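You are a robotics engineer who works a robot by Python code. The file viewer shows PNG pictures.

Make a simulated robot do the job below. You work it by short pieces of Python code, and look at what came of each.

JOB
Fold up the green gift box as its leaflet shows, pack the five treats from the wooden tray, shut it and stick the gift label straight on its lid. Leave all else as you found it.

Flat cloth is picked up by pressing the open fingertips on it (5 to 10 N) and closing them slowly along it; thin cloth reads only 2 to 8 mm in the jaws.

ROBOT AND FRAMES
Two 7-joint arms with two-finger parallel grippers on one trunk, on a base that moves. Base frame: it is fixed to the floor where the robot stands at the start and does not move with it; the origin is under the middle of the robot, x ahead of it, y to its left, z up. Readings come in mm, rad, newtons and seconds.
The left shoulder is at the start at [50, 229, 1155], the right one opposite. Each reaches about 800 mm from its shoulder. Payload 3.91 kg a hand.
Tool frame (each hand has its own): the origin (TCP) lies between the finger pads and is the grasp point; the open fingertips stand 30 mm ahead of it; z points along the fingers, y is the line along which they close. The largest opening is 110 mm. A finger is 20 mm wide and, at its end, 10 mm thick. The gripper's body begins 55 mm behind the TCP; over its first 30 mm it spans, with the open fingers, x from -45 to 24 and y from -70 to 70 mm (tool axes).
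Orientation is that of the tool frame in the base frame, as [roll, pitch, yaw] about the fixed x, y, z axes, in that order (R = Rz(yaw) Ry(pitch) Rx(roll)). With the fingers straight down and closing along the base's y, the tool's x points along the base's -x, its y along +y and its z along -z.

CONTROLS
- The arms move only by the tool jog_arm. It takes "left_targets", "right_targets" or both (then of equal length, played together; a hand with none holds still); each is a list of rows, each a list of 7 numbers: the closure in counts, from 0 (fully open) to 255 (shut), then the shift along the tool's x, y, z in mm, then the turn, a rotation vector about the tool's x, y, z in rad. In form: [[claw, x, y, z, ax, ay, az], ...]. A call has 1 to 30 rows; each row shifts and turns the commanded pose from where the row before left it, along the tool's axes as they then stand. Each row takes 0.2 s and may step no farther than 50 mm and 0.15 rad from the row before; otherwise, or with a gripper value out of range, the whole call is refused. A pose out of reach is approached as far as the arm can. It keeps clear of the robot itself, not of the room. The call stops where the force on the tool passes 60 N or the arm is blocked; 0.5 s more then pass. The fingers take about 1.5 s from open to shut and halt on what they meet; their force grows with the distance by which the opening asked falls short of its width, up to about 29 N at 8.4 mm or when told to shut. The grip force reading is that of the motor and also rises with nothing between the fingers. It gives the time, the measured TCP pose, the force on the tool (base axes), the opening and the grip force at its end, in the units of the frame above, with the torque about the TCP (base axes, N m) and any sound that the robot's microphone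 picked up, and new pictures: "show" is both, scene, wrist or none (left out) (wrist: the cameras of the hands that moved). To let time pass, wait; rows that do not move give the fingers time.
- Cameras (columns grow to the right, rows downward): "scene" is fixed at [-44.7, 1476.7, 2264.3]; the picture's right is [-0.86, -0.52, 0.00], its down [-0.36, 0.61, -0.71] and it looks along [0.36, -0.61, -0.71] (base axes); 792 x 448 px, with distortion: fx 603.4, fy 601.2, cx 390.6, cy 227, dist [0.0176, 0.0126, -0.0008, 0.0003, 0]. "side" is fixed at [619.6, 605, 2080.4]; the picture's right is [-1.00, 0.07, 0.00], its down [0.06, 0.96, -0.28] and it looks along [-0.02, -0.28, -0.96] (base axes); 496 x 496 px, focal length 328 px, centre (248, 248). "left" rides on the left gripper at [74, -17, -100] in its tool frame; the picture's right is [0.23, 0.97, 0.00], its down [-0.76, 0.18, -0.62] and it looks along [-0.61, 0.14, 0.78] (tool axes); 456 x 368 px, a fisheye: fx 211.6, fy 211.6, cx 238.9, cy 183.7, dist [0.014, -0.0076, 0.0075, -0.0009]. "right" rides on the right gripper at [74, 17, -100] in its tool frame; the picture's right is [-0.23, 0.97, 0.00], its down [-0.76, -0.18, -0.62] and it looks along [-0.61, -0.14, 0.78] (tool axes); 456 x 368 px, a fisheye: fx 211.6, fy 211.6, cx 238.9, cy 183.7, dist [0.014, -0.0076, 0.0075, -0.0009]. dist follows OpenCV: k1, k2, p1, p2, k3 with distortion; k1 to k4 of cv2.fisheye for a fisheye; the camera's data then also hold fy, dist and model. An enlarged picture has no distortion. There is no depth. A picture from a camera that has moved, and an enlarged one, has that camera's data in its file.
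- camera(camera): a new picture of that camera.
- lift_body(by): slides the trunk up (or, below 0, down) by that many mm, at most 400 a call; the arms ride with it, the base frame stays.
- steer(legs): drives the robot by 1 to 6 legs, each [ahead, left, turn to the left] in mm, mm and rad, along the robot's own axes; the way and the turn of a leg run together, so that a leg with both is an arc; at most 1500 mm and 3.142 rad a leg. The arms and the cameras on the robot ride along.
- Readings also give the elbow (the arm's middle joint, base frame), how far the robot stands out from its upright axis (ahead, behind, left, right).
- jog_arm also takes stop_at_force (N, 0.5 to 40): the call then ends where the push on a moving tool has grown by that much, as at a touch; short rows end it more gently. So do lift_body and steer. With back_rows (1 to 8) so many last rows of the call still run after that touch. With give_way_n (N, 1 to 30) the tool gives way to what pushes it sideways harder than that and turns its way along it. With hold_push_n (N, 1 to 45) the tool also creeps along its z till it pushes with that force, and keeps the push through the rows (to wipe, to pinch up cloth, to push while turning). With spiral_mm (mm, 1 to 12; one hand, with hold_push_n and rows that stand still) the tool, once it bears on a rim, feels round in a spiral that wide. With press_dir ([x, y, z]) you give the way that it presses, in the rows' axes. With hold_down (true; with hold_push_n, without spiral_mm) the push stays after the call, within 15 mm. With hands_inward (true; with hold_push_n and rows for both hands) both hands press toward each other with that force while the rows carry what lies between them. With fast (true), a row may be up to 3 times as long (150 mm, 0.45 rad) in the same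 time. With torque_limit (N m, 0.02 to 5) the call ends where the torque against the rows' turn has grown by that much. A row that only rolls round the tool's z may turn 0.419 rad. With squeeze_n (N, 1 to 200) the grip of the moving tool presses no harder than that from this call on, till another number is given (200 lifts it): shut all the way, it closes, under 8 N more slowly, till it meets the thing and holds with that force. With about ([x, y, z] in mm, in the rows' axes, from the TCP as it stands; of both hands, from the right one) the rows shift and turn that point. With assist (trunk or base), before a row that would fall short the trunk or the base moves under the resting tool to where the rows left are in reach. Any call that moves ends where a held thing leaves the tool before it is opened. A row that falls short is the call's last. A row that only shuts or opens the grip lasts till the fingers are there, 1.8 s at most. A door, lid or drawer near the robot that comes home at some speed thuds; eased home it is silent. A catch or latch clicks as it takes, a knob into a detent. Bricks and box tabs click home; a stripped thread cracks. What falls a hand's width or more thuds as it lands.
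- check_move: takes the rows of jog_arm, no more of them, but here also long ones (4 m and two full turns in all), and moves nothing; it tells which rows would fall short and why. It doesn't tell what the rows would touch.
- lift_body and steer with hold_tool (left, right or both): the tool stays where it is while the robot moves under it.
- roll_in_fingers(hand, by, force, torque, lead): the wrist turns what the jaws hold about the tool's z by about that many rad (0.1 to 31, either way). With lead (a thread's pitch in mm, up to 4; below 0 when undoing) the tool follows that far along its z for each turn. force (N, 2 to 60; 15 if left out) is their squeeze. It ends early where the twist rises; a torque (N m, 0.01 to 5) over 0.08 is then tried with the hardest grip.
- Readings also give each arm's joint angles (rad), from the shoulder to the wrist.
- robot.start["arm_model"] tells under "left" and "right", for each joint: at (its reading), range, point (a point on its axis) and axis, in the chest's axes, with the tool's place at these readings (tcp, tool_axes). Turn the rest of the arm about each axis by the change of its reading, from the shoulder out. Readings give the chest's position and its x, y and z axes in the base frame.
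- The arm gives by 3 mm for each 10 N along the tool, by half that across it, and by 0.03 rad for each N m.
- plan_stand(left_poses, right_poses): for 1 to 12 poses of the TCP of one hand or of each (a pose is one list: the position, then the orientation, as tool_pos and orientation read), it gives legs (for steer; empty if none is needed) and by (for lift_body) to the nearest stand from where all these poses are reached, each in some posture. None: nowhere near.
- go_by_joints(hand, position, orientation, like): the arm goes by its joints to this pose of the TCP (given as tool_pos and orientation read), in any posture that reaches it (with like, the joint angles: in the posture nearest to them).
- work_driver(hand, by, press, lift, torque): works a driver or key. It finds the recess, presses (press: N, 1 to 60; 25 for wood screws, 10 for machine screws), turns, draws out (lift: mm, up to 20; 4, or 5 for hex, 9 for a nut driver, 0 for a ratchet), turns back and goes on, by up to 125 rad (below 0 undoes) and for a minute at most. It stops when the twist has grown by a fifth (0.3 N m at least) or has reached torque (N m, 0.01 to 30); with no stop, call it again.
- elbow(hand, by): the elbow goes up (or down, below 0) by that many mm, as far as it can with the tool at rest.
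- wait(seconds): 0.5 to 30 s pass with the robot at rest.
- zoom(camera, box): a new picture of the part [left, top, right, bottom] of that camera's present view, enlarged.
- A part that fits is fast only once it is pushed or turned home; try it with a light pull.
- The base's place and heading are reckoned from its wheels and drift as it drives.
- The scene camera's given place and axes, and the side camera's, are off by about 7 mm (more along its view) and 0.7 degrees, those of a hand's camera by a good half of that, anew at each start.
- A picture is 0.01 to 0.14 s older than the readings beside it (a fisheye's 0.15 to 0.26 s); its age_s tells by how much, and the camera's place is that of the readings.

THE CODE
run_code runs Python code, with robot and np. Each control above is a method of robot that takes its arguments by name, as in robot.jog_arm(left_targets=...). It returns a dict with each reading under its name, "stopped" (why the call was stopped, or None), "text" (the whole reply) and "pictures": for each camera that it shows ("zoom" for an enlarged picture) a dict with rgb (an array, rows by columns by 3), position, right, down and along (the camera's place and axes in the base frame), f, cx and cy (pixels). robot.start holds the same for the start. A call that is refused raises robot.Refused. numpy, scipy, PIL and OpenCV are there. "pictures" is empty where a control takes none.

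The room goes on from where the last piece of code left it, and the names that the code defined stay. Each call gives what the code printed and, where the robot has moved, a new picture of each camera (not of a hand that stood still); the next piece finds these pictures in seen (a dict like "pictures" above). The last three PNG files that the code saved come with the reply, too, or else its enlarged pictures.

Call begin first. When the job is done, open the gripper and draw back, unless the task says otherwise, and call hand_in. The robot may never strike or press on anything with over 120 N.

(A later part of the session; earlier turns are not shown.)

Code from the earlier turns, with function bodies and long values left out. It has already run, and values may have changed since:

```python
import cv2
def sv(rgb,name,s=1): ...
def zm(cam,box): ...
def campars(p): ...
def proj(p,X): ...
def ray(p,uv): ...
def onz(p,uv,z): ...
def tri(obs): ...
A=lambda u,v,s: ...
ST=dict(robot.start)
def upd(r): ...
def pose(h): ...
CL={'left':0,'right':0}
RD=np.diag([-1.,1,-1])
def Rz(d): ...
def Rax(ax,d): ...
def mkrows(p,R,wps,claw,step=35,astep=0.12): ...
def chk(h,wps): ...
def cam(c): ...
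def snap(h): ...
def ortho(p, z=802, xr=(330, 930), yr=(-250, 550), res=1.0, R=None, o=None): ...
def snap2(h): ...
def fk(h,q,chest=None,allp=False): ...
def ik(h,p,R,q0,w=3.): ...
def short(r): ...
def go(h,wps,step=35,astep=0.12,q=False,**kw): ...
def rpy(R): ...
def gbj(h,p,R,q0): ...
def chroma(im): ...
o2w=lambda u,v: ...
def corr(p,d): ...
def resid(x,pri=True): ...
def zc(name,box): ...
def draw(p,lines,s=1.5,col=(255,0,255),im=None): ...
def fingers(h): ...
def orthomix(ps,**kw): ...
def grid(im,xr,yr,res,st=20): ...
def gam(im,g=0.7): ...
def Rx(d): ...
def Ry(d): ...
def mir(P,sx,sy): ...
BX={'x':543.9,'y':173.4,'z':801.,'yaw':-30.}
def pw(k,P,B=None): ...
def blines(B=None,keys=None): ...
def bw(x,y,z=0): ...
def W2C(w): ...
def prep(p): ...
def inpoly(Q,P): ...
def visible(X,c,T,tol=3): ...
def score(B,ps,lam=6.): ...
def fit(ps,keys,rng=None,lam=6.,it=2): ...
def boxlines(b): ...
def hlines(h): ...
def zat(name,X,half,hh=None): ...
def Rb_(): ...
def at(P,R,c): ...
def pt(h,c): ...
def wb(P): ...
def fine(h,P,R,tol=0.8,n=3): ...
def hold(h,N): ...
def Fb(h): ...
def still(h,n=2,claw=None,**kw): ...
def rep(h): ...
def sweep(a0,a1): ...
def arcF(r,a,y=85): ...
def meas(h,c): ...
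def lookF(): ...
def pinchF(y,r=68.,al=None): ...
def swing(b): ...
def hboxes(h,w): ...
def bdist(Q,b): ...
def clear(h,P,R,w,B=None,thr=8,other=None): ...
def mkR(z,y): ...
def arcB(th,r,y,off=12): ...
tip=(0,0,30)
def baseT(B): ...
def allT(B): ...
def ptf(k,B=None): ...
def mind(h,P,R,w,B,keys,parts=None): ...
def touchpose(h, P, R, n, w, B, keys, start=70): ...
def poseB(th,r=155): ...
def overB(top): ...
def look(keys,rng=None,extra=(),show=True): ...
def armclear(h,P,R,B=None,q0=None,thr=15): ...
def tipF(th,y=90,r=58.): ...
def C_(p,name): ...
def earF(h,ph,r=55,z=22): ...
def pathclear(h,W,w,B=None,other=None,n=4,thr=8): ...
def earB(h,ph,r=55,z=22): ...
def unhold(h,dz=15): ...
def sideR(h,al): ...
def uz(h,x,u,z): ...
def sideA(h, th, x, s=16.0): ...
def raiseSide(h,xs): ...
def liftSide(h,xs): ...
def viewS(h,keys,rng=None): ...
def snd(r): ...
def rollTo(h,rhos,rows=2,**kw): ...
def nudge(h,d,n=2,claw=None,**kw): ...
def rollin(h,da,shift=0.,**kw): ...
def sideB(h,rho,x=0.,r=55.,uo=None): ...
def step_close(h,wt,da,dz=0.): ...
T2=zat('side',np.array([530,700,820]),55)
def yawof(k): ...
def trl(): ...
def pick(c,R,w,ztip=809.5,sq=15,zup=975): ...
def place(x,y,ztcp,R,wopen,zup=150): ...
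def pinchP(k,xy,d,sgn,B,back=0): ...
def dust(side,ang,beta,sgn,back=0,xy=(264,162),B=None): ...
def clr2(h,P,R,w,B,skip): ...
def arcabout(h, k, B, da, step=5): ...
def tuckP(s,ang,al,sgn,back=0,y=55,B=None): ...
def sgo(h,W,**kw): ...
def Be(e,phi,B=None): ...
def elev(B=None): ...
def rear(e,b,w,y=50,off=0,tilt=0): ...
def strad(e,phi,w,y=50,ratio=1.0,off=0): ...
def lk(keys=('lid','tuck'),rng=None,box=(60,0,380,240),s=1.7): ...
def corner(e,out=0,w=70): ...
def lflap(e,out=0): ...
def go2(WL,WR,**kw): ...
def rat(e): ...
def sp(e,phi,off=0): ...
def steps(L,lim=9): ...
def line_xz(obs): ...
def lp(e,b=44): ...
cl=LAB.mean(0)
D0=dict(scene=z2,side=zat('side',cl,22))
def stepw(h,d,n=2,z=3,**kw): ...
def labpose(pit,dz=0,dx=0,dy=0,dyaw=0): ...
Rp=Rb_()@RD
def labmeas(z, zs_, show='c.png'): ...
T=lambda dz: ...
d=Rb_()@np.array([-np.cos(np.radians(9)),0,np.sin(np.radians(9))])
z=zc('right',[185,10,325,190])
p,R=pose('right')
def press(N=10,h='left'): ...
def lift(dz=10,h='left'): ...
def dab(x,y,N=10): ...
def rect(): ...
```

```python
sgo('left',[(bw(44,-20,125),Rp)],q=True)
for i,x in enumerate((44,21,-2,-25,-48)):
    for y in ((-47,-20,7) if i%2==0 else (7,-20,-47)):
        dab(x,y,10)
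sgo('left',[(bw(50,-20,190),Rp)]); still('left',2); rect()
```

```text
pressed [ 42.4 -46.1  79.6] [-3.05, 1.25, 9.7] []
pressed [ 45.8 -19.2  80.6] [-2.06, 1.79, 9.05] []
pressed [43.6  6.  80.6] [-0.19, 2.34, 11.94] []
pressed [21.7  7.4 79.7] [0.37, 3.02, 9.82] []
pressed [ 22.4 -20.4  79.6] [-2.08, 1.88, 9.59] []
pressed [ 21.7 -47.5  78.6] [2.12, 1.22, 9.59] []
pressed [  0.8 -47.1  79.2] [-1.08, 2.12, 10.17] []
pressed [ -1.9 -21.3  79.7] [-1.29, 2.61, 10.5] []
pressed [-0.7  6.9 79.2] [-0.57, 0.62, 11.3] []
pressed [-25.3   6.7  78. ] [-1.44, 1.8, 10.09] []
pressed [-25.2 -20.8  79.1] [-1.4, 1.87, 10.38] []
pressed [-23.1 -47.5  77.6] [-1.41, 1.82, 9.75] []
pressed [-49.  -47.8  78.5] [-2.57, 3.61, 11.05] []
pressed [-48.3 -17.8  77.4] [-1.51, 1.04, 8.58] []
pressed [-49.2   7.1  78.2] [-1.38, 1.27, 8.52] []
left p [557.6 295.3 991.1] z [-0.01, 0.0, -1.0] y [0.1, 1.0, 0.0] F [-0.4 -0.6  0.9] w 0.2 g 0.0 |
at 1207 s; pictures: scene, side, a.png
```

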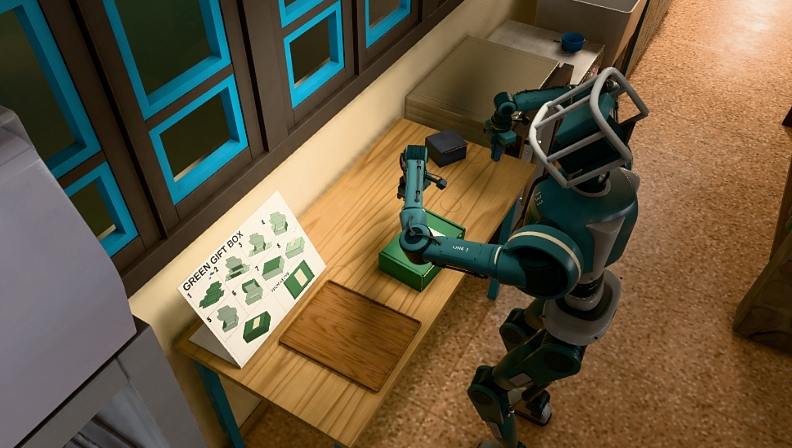

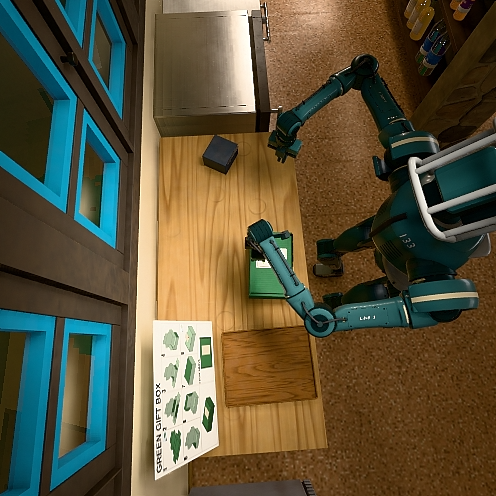

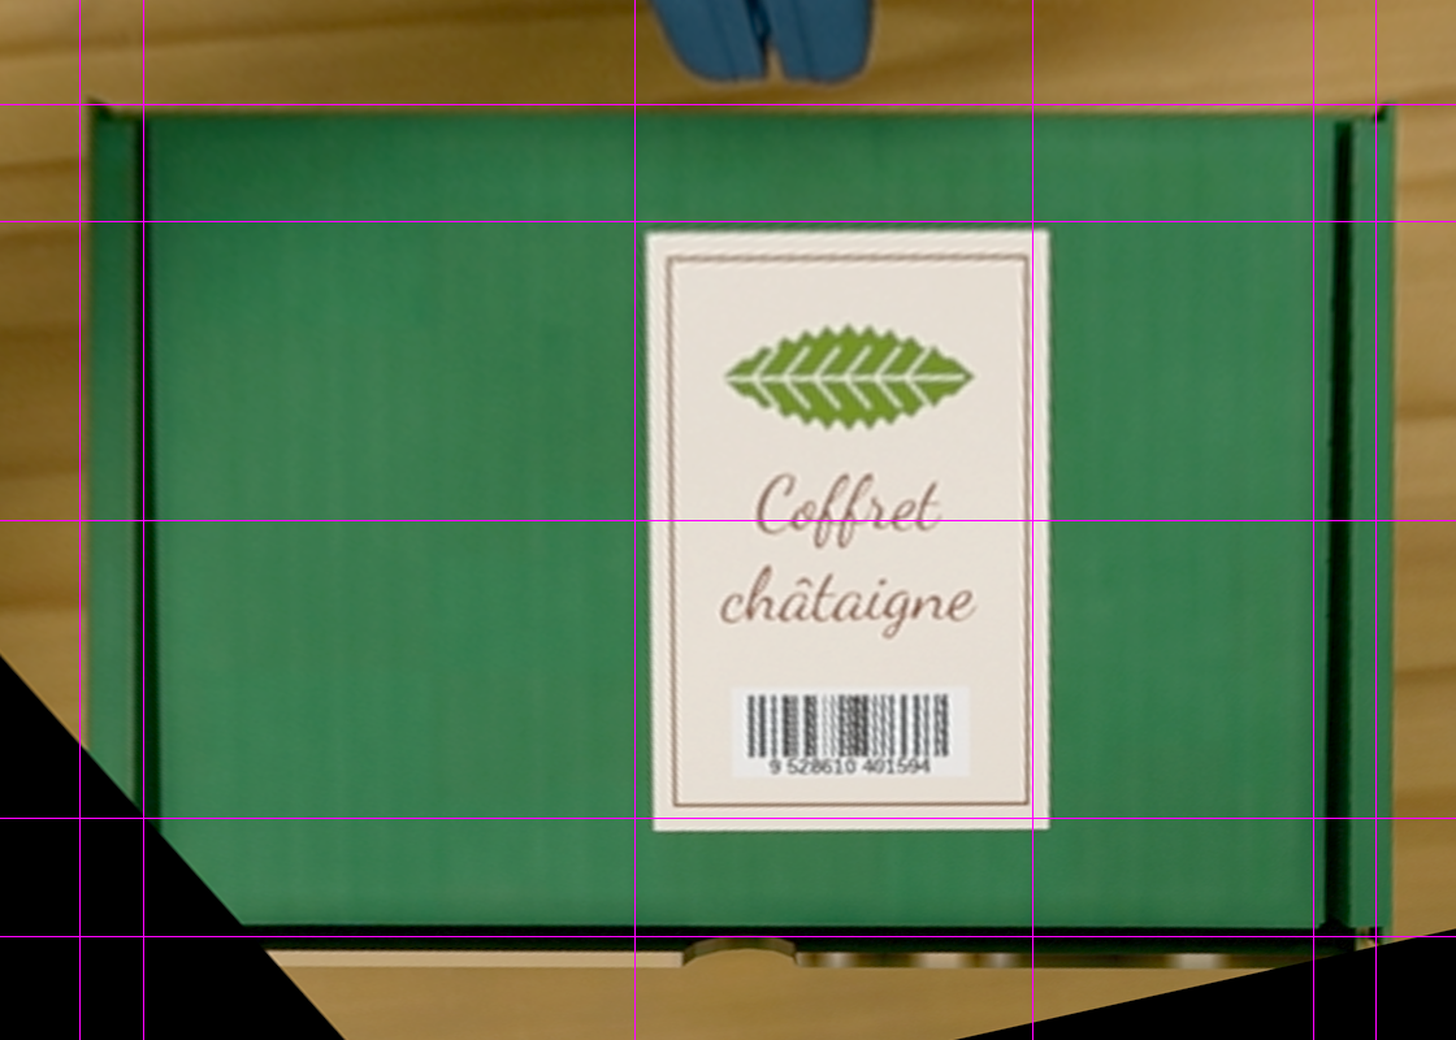

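```python
x,y=-10,-20; zl=81.2-(57.3-x)*0.033
sgo('left',[(bw(x,y,zl+37),Rp)],step=15,q=True); sgo('left',[(bw(x,y,zl+30.5),Rp)],step=3,q=True); press(6)
za=zc('left',[130,0,350,190])
stepw('left',Rb_()@np.array([14,0,0.4]),n=7)
zb=zc('left',[130,0,350,190])
lift(12); sgo('left',[(bw(50,-20,190),Rp)]); still('left',2); rect()
sv(np.hstack([ortho(za,79.5,(-70,60),(-80,40),0.2,R=Rb_(),o=bw(0,0,0)),ortho(zb,79.5,(-70,60),(-80,40),0.2,R=Rb_(),o=bw(0,0,0))]),'b.png')
```

```text
pressed [ -8.8 -20.9  79.6] [-0.78, 0.95, 5.81] []
[509.2 298.4 909.5] F [-4.43, 0.44, 5.99] g 0.1 [] None
left p [556.1 295.5 991.1] z [0.0, -0.0, -1.0] y [0.09, 1.0, -0.0] F [0.  0.2 0.4] w 0.2 g 0.0 |
at 1217 s; pictures: scene, side, a.png, b.png
```

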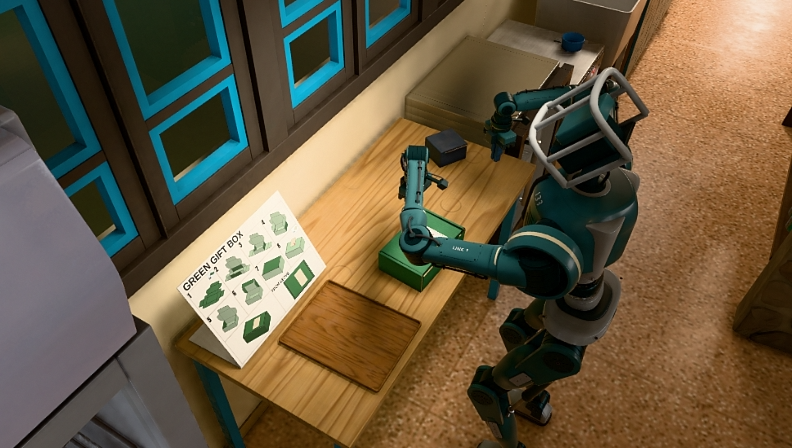

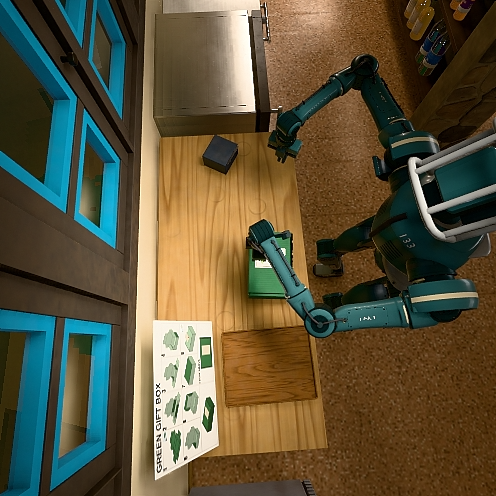

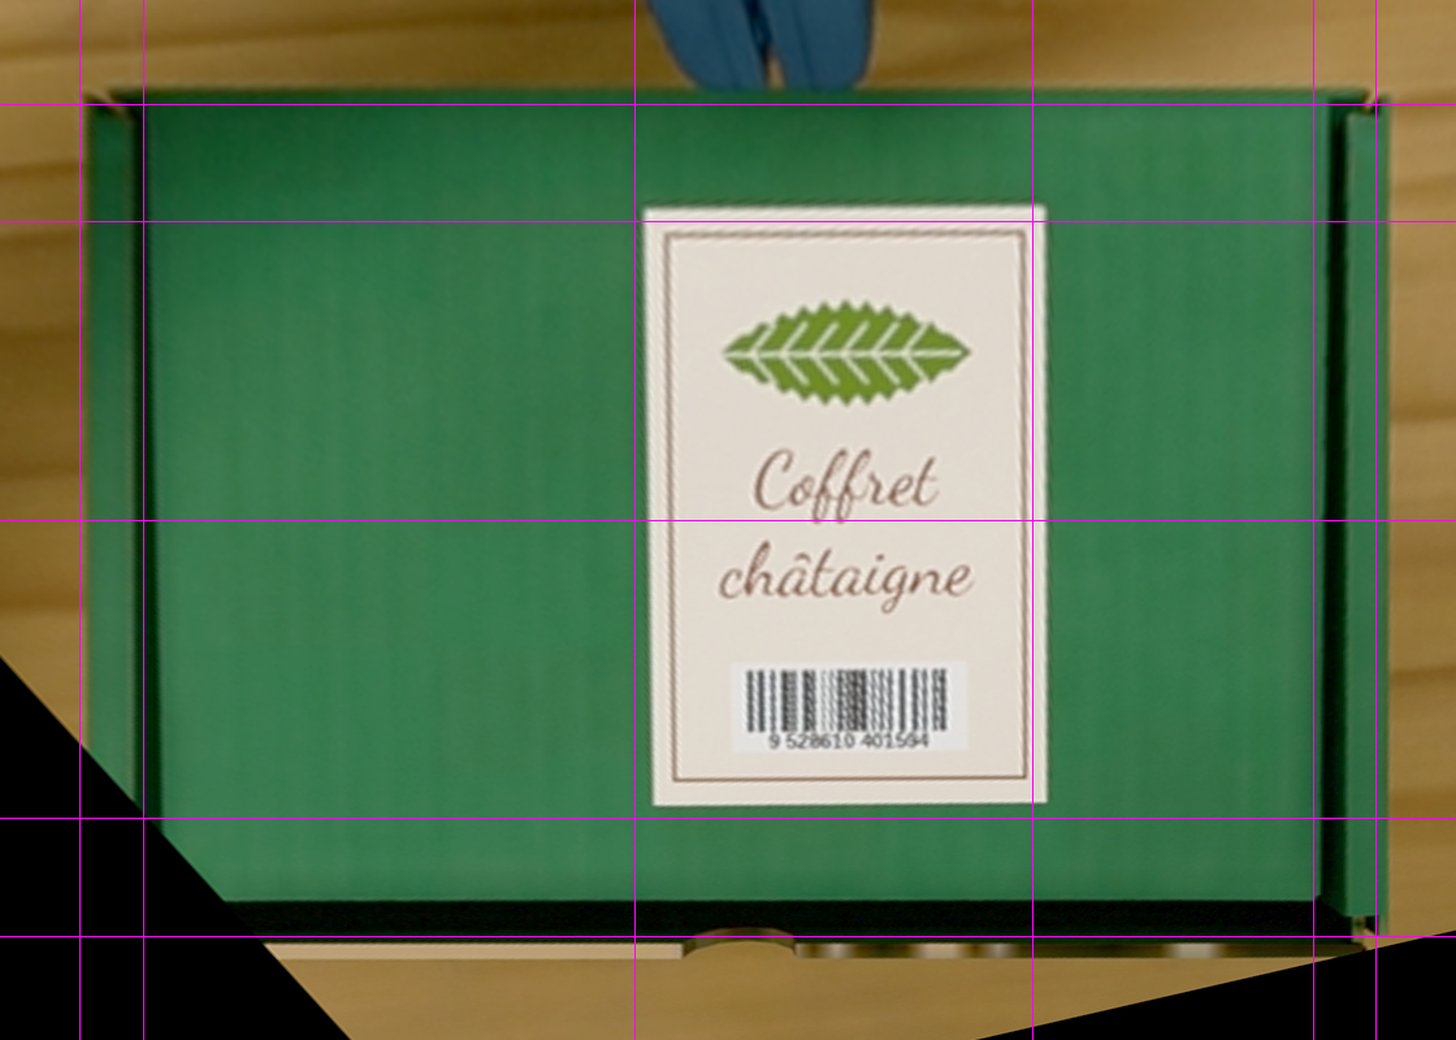

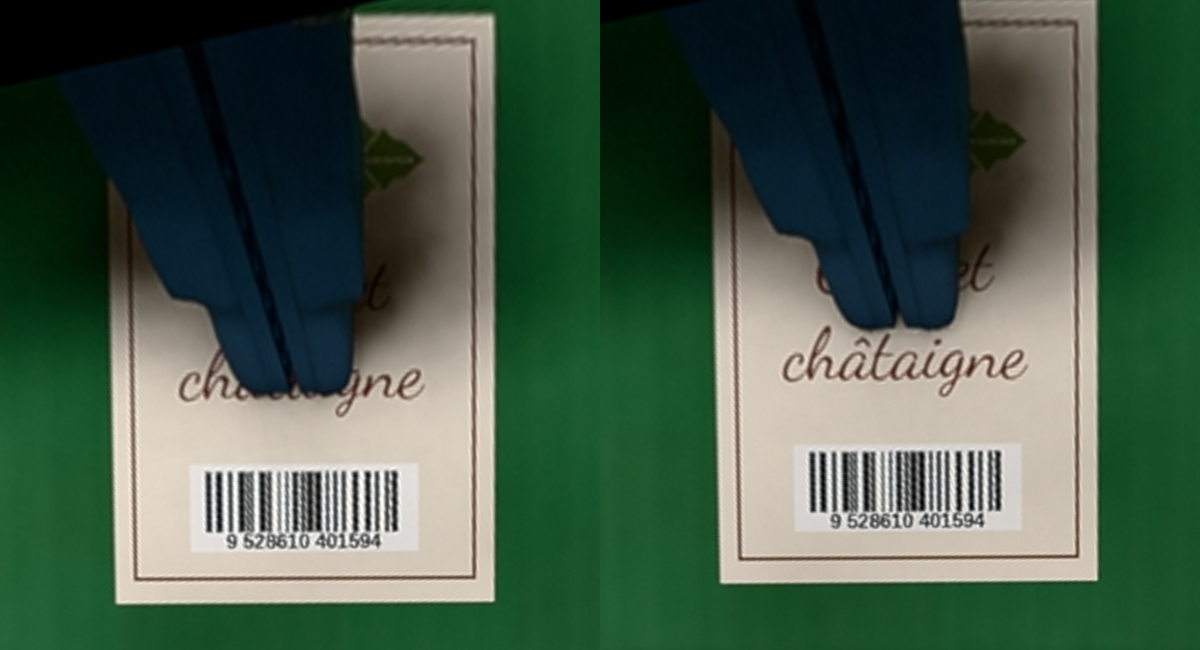

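```python
def wipe(y,x0,x1,N=5):
    zl=lambda x:81.2-(57.3-x)*0.033
    sgo('left',[(bw(x0,y,zl(x0)+37),Rp)],step=15,q=True); sgo('left',[(bw(x0,y,zl(x0)+30.5),Rp)],step=3,q=True); press(N)
    p,R=pose('left'); d=Rb_()@np.array([x1-x0,0,(x1-x0)*0.03]); n=20
    r=upd(robot.jog_arm(left_targets=[[CL['left']]+[float(v) for v in R.T@d/n]+[0,0,0]]*n,hold_push_n=N))
    print(wb(pt('left',tip)).round(1),ST['left_contact_force'],r['stopped'],snd(r)); lift(14)
sgo('left',[(bw(-40,-49,130),Rp)],q=True)
wipe(-49,-45,48); wipe(-30,48,-47); wipe(-12,-47,48); wipe(7,48,-47)
sgo('left',[(bw(50,-20,190),Rp)]); still('left',2); rect()
```

```text
pressed [-44.7 -50.   77.8] [-0.46, 0.41, 4.55] []
[ 49.1 -48.9  77.9] [-2.5, 0.1, 4.9] None []
pressed [ 48.9 -30.7  79.8] [-0.17, 2.63, 4.48] []
[-48.7 -31.5  77.1] [2.3, 0.2, 4.4] None []
pressed [-43.4 -13.2  77.6] [0.7, 0.92, 3.9] []
[ 50.1 -14.   79.2] [-2.5, -0.2, 3.7] None []
pressed [48.6  6.1 80.1] [-0.03, 0.83, 4.65] []
[-47.2   6.1  77.7] [3.8, 0.2, 5.3] None []
left p [554.2 294.7 992. ] z [-0.0, 0.0, -1.0] y [0.09, 1.0, 0.0] F [0.3 0.3 0.1] w 0.3 g 0.0 |
at 1260 s; pictures: scene, side, a.png
```

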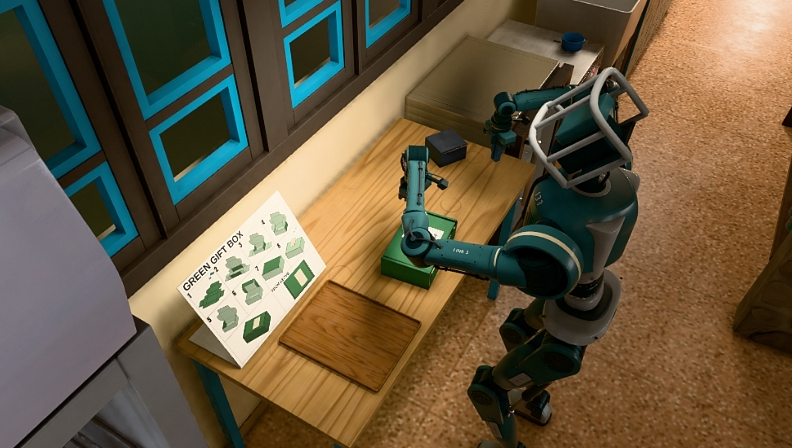

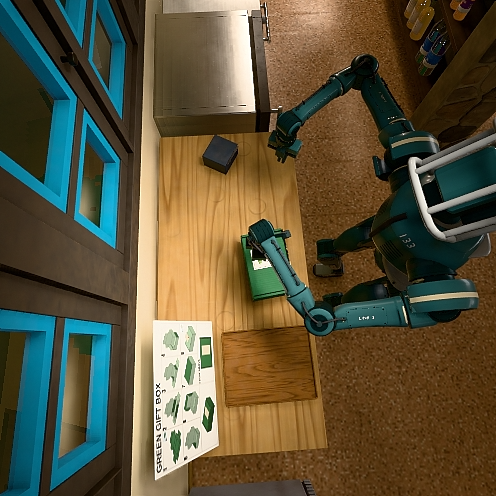

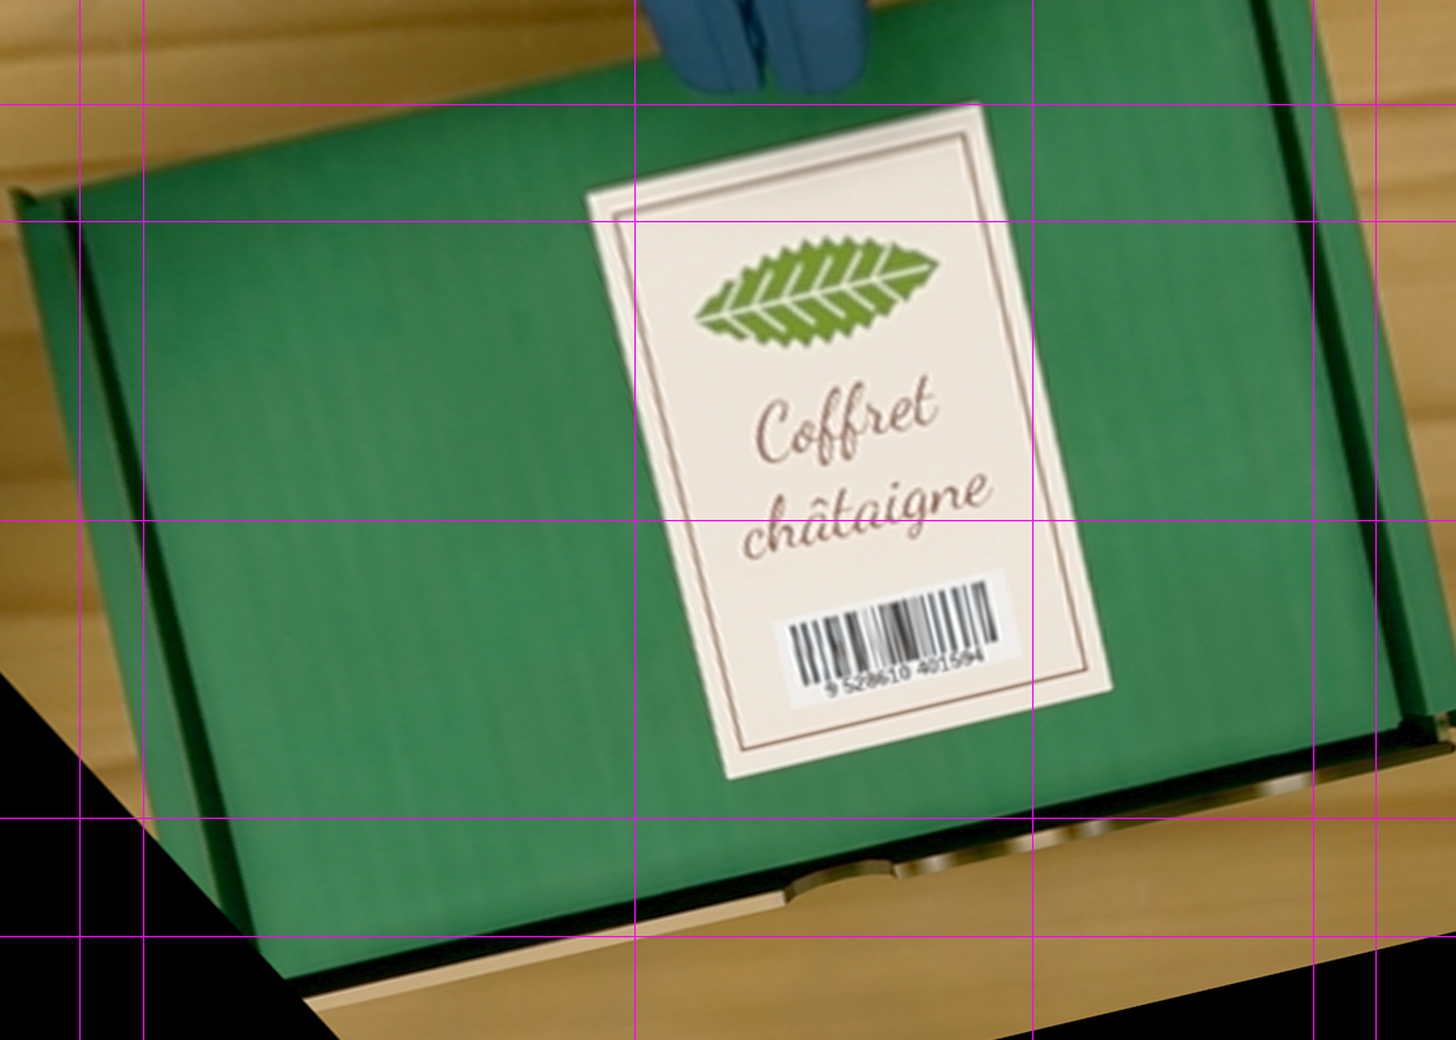

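```python
sgo('left',[(bw(20,100,230),Rp),(np.array([400,600,1060.]),RD,0)]); still('left',6,claw=0)
sgo('right',[(np.array([400,0,1060.]),RD,0)]); still('right',6,claw=0)
upd(robot.wait(seconds=10))
BX['yaw']=7.7; BX['x']+=10
zb=zat('side',bw(0,0,80),46); zb2=zat('scene',bw(0,0,60),55)
fit([zb,zb2],['x','y','yaw'],{'x':(505,530,2),'y':(310,330,2),'yaw':(4,11,0.5)})
o=ortho(zb,79.5,(-100,100),(-140,140),0.25,R=Rb_(),o=bw(0,0,0))
g=cv2.cvtColor(o,cv2.COLOR_RGB2HSV); m=((g[...,1]<70)&(g[...,2]>140)).astype(np.uint8); m[:100]=0; m[-100:]=0
cs,_=cv2.findContours(m,cv2.RETR_EXTERNAL,cv2.CHAIN_APPROX_NONE); rc=cv2.minAreaRect(max(cs,key=cv2.contourArea)); print('label centre x,y',100-rc[0][1]/4,140-rc[0][0]/4,'size',np.array(rc[1])/4,'angle',rc[2])
sv(gam(o),'a.png',1.1); sv(gam(zb2['rgb']),'b.png',1.7)
T3=zat('side',np.array([530,700,820]),55); D1=zat('side',cl,22)
sv(np.hstack([cv2.addWeighted(T2['rgb'],.5,T3['rgb'],.5,0),cv2.addWeighted(D0['side']['rgb'],.5,D1['rgb'],.5,0)]),'c.png',1.5)
```

```text
left p [ 400.9  602.8 1059.5] z [0.0, -0.0, -1.0] y [0.0, 1.0, -0.0] F [0.6 0.3 0.6] w 110.1 g 0.0 | 
right p [ 400.7   -0.2 1059.2] z [-0.0, 0.0, -1.0] y [-0.0, 1.0, 0.0] F [ 0.2 -0.9  0.2] w 109.7 g 0.1 | 
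{'x': 520.2, 'y': 316.5, 'yaw': 7.2}
label centre x,y -2.2294921875 -20.720367431640625 size [114.79  76.96] angle 89.79463958740234
at 1278 s; pictures: scene, right, left, side, a.png, b.png, c.png
```

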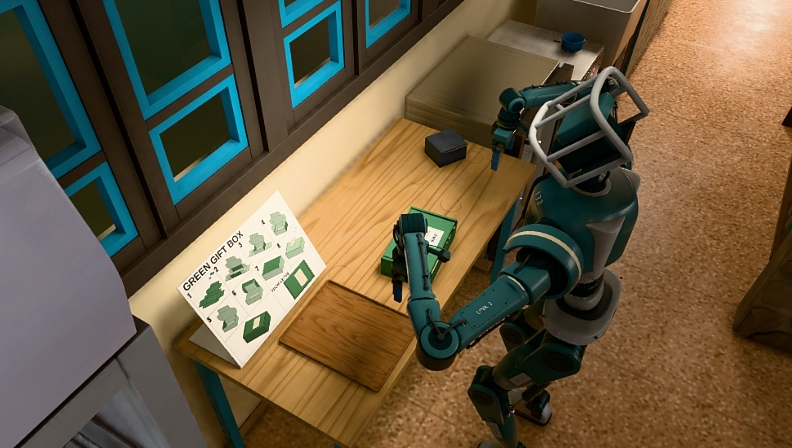

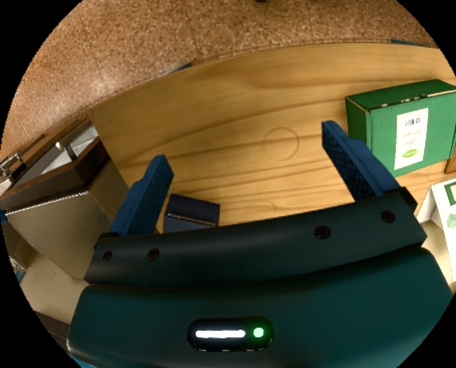

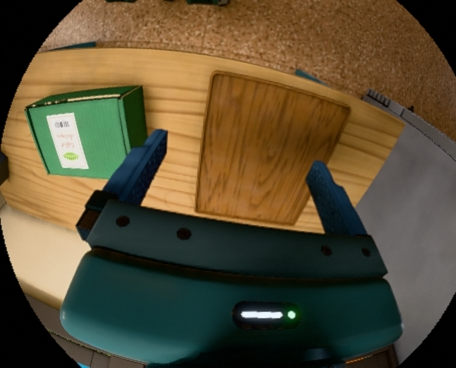

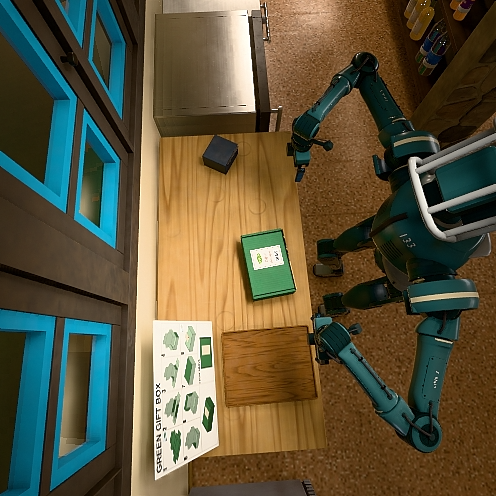

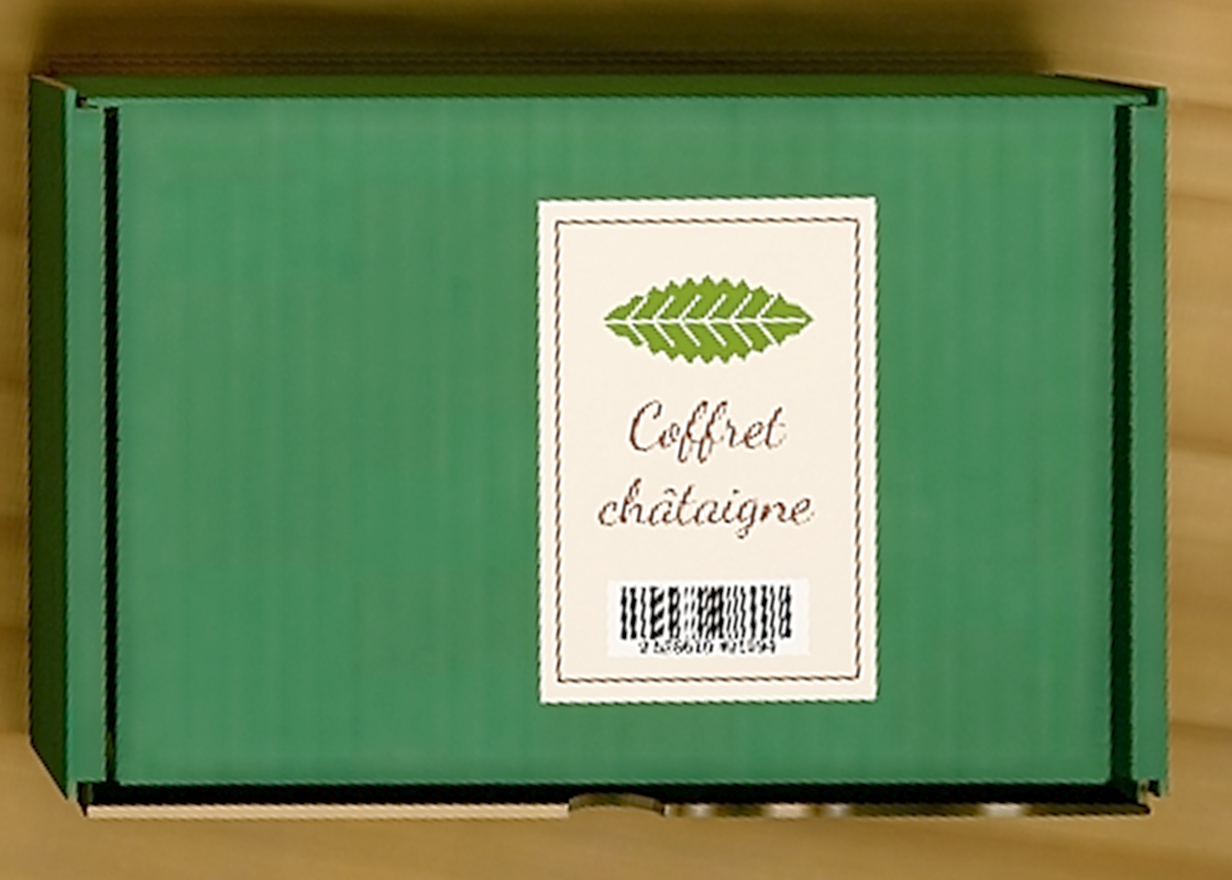

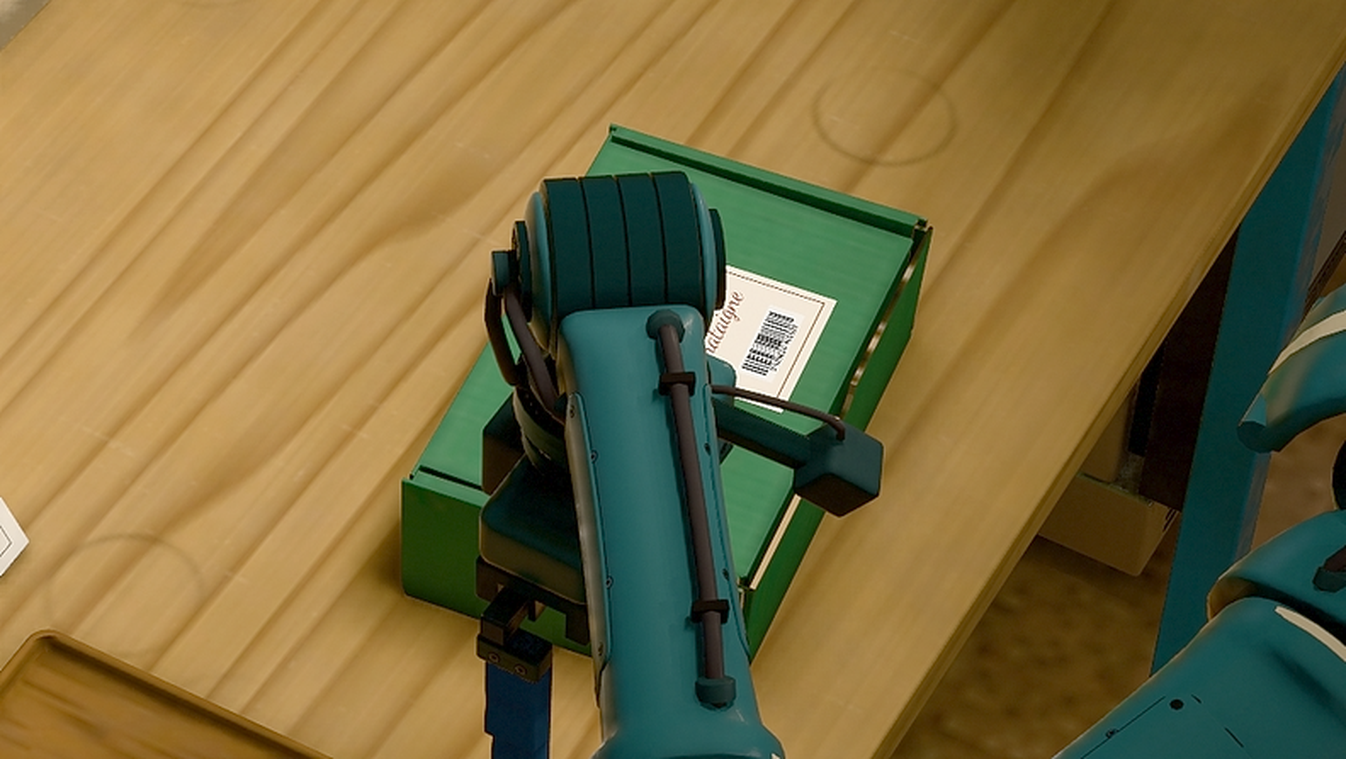

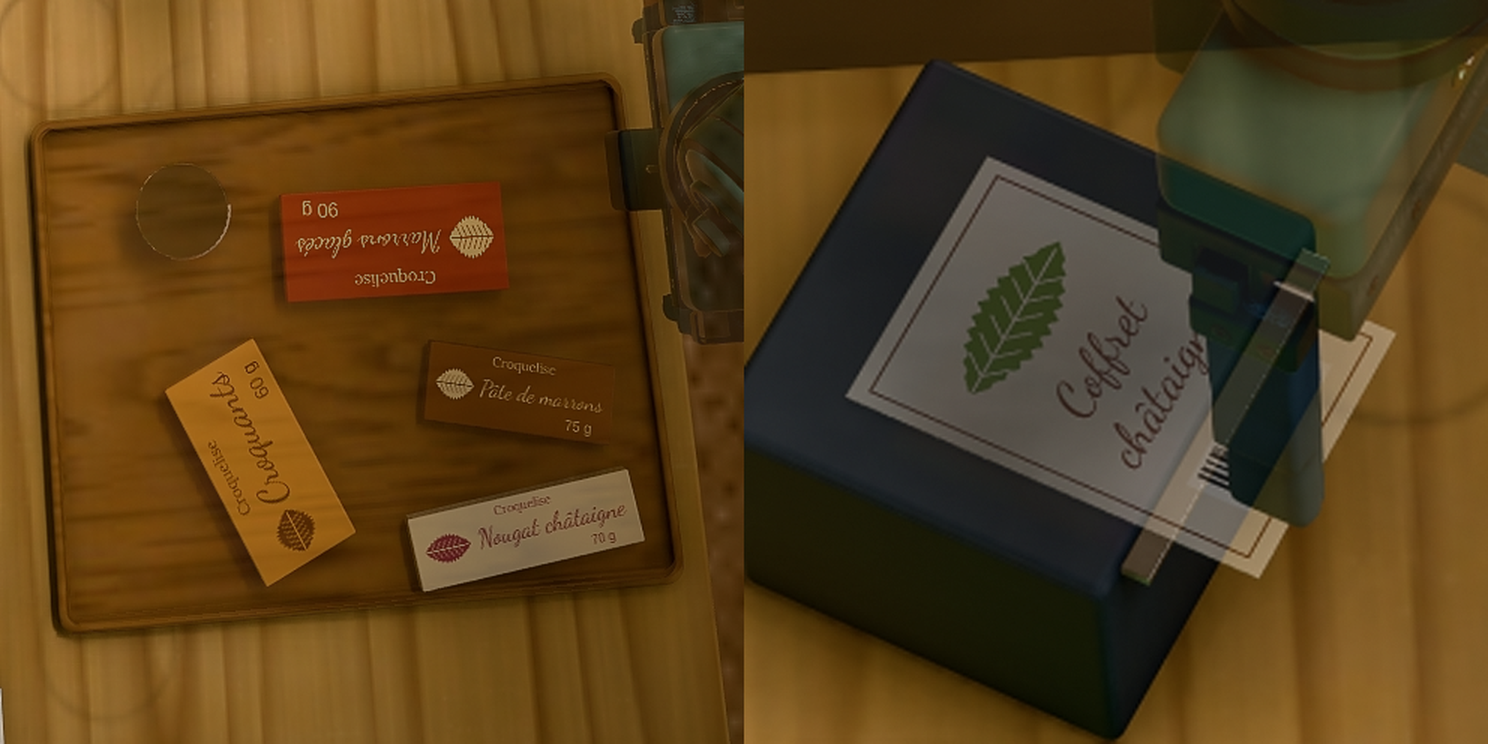

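```python
sgo('left',[(np.array([370,720,1080.]),RD)],q=True)
r=upd(robot.steer(legs=[[-80,0,0]])); print(r['stopped'],ST['robot x, y, heading'],ST.get('stops so far'))
upd(robot.wait(seconds=5))
zb2=zat('scene',bw(0,0,60),50); sv(gam(zb2['rgb']),'a.png',1.7)
z=zat('right',bw(0,0,50),60); sv(gam(z['rgb']),'b.png',2)
```

```text
None [-24.1, 310.0, 0.002] 1, the hardest at 76 N
at 1286 s; pictures: scene, right, left, side, a.png, b.png
```

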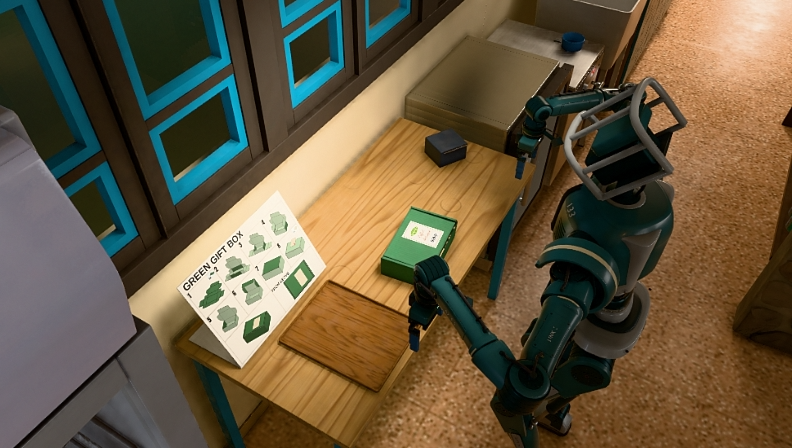

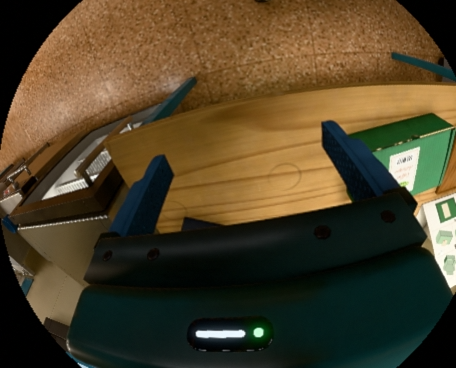

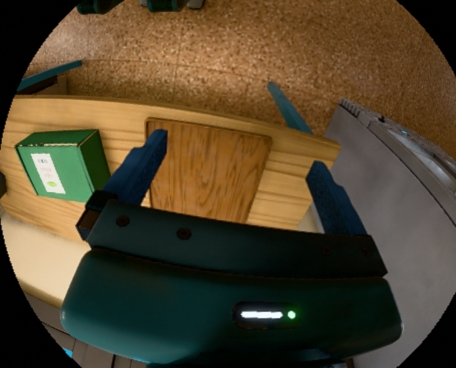

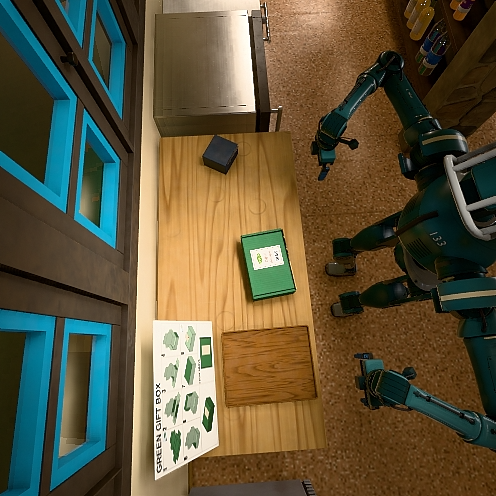

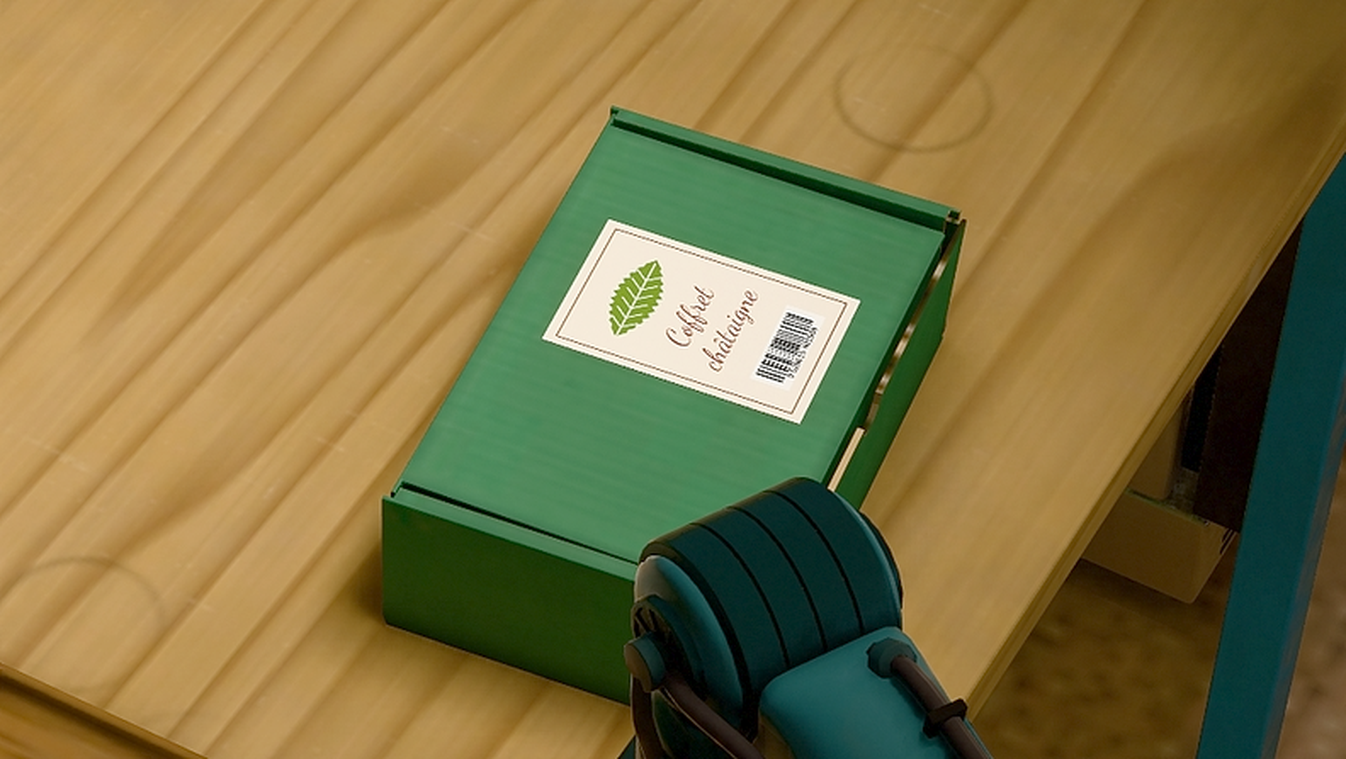

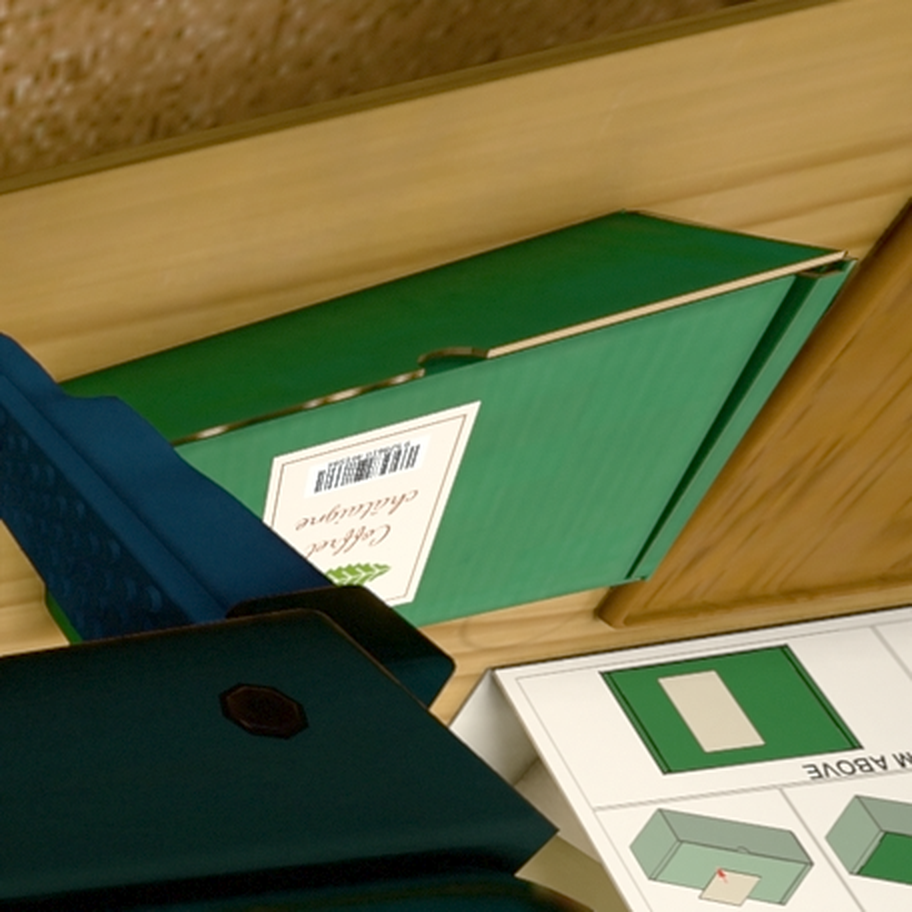

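Request:
hand_in()

```text
Handed in.
```

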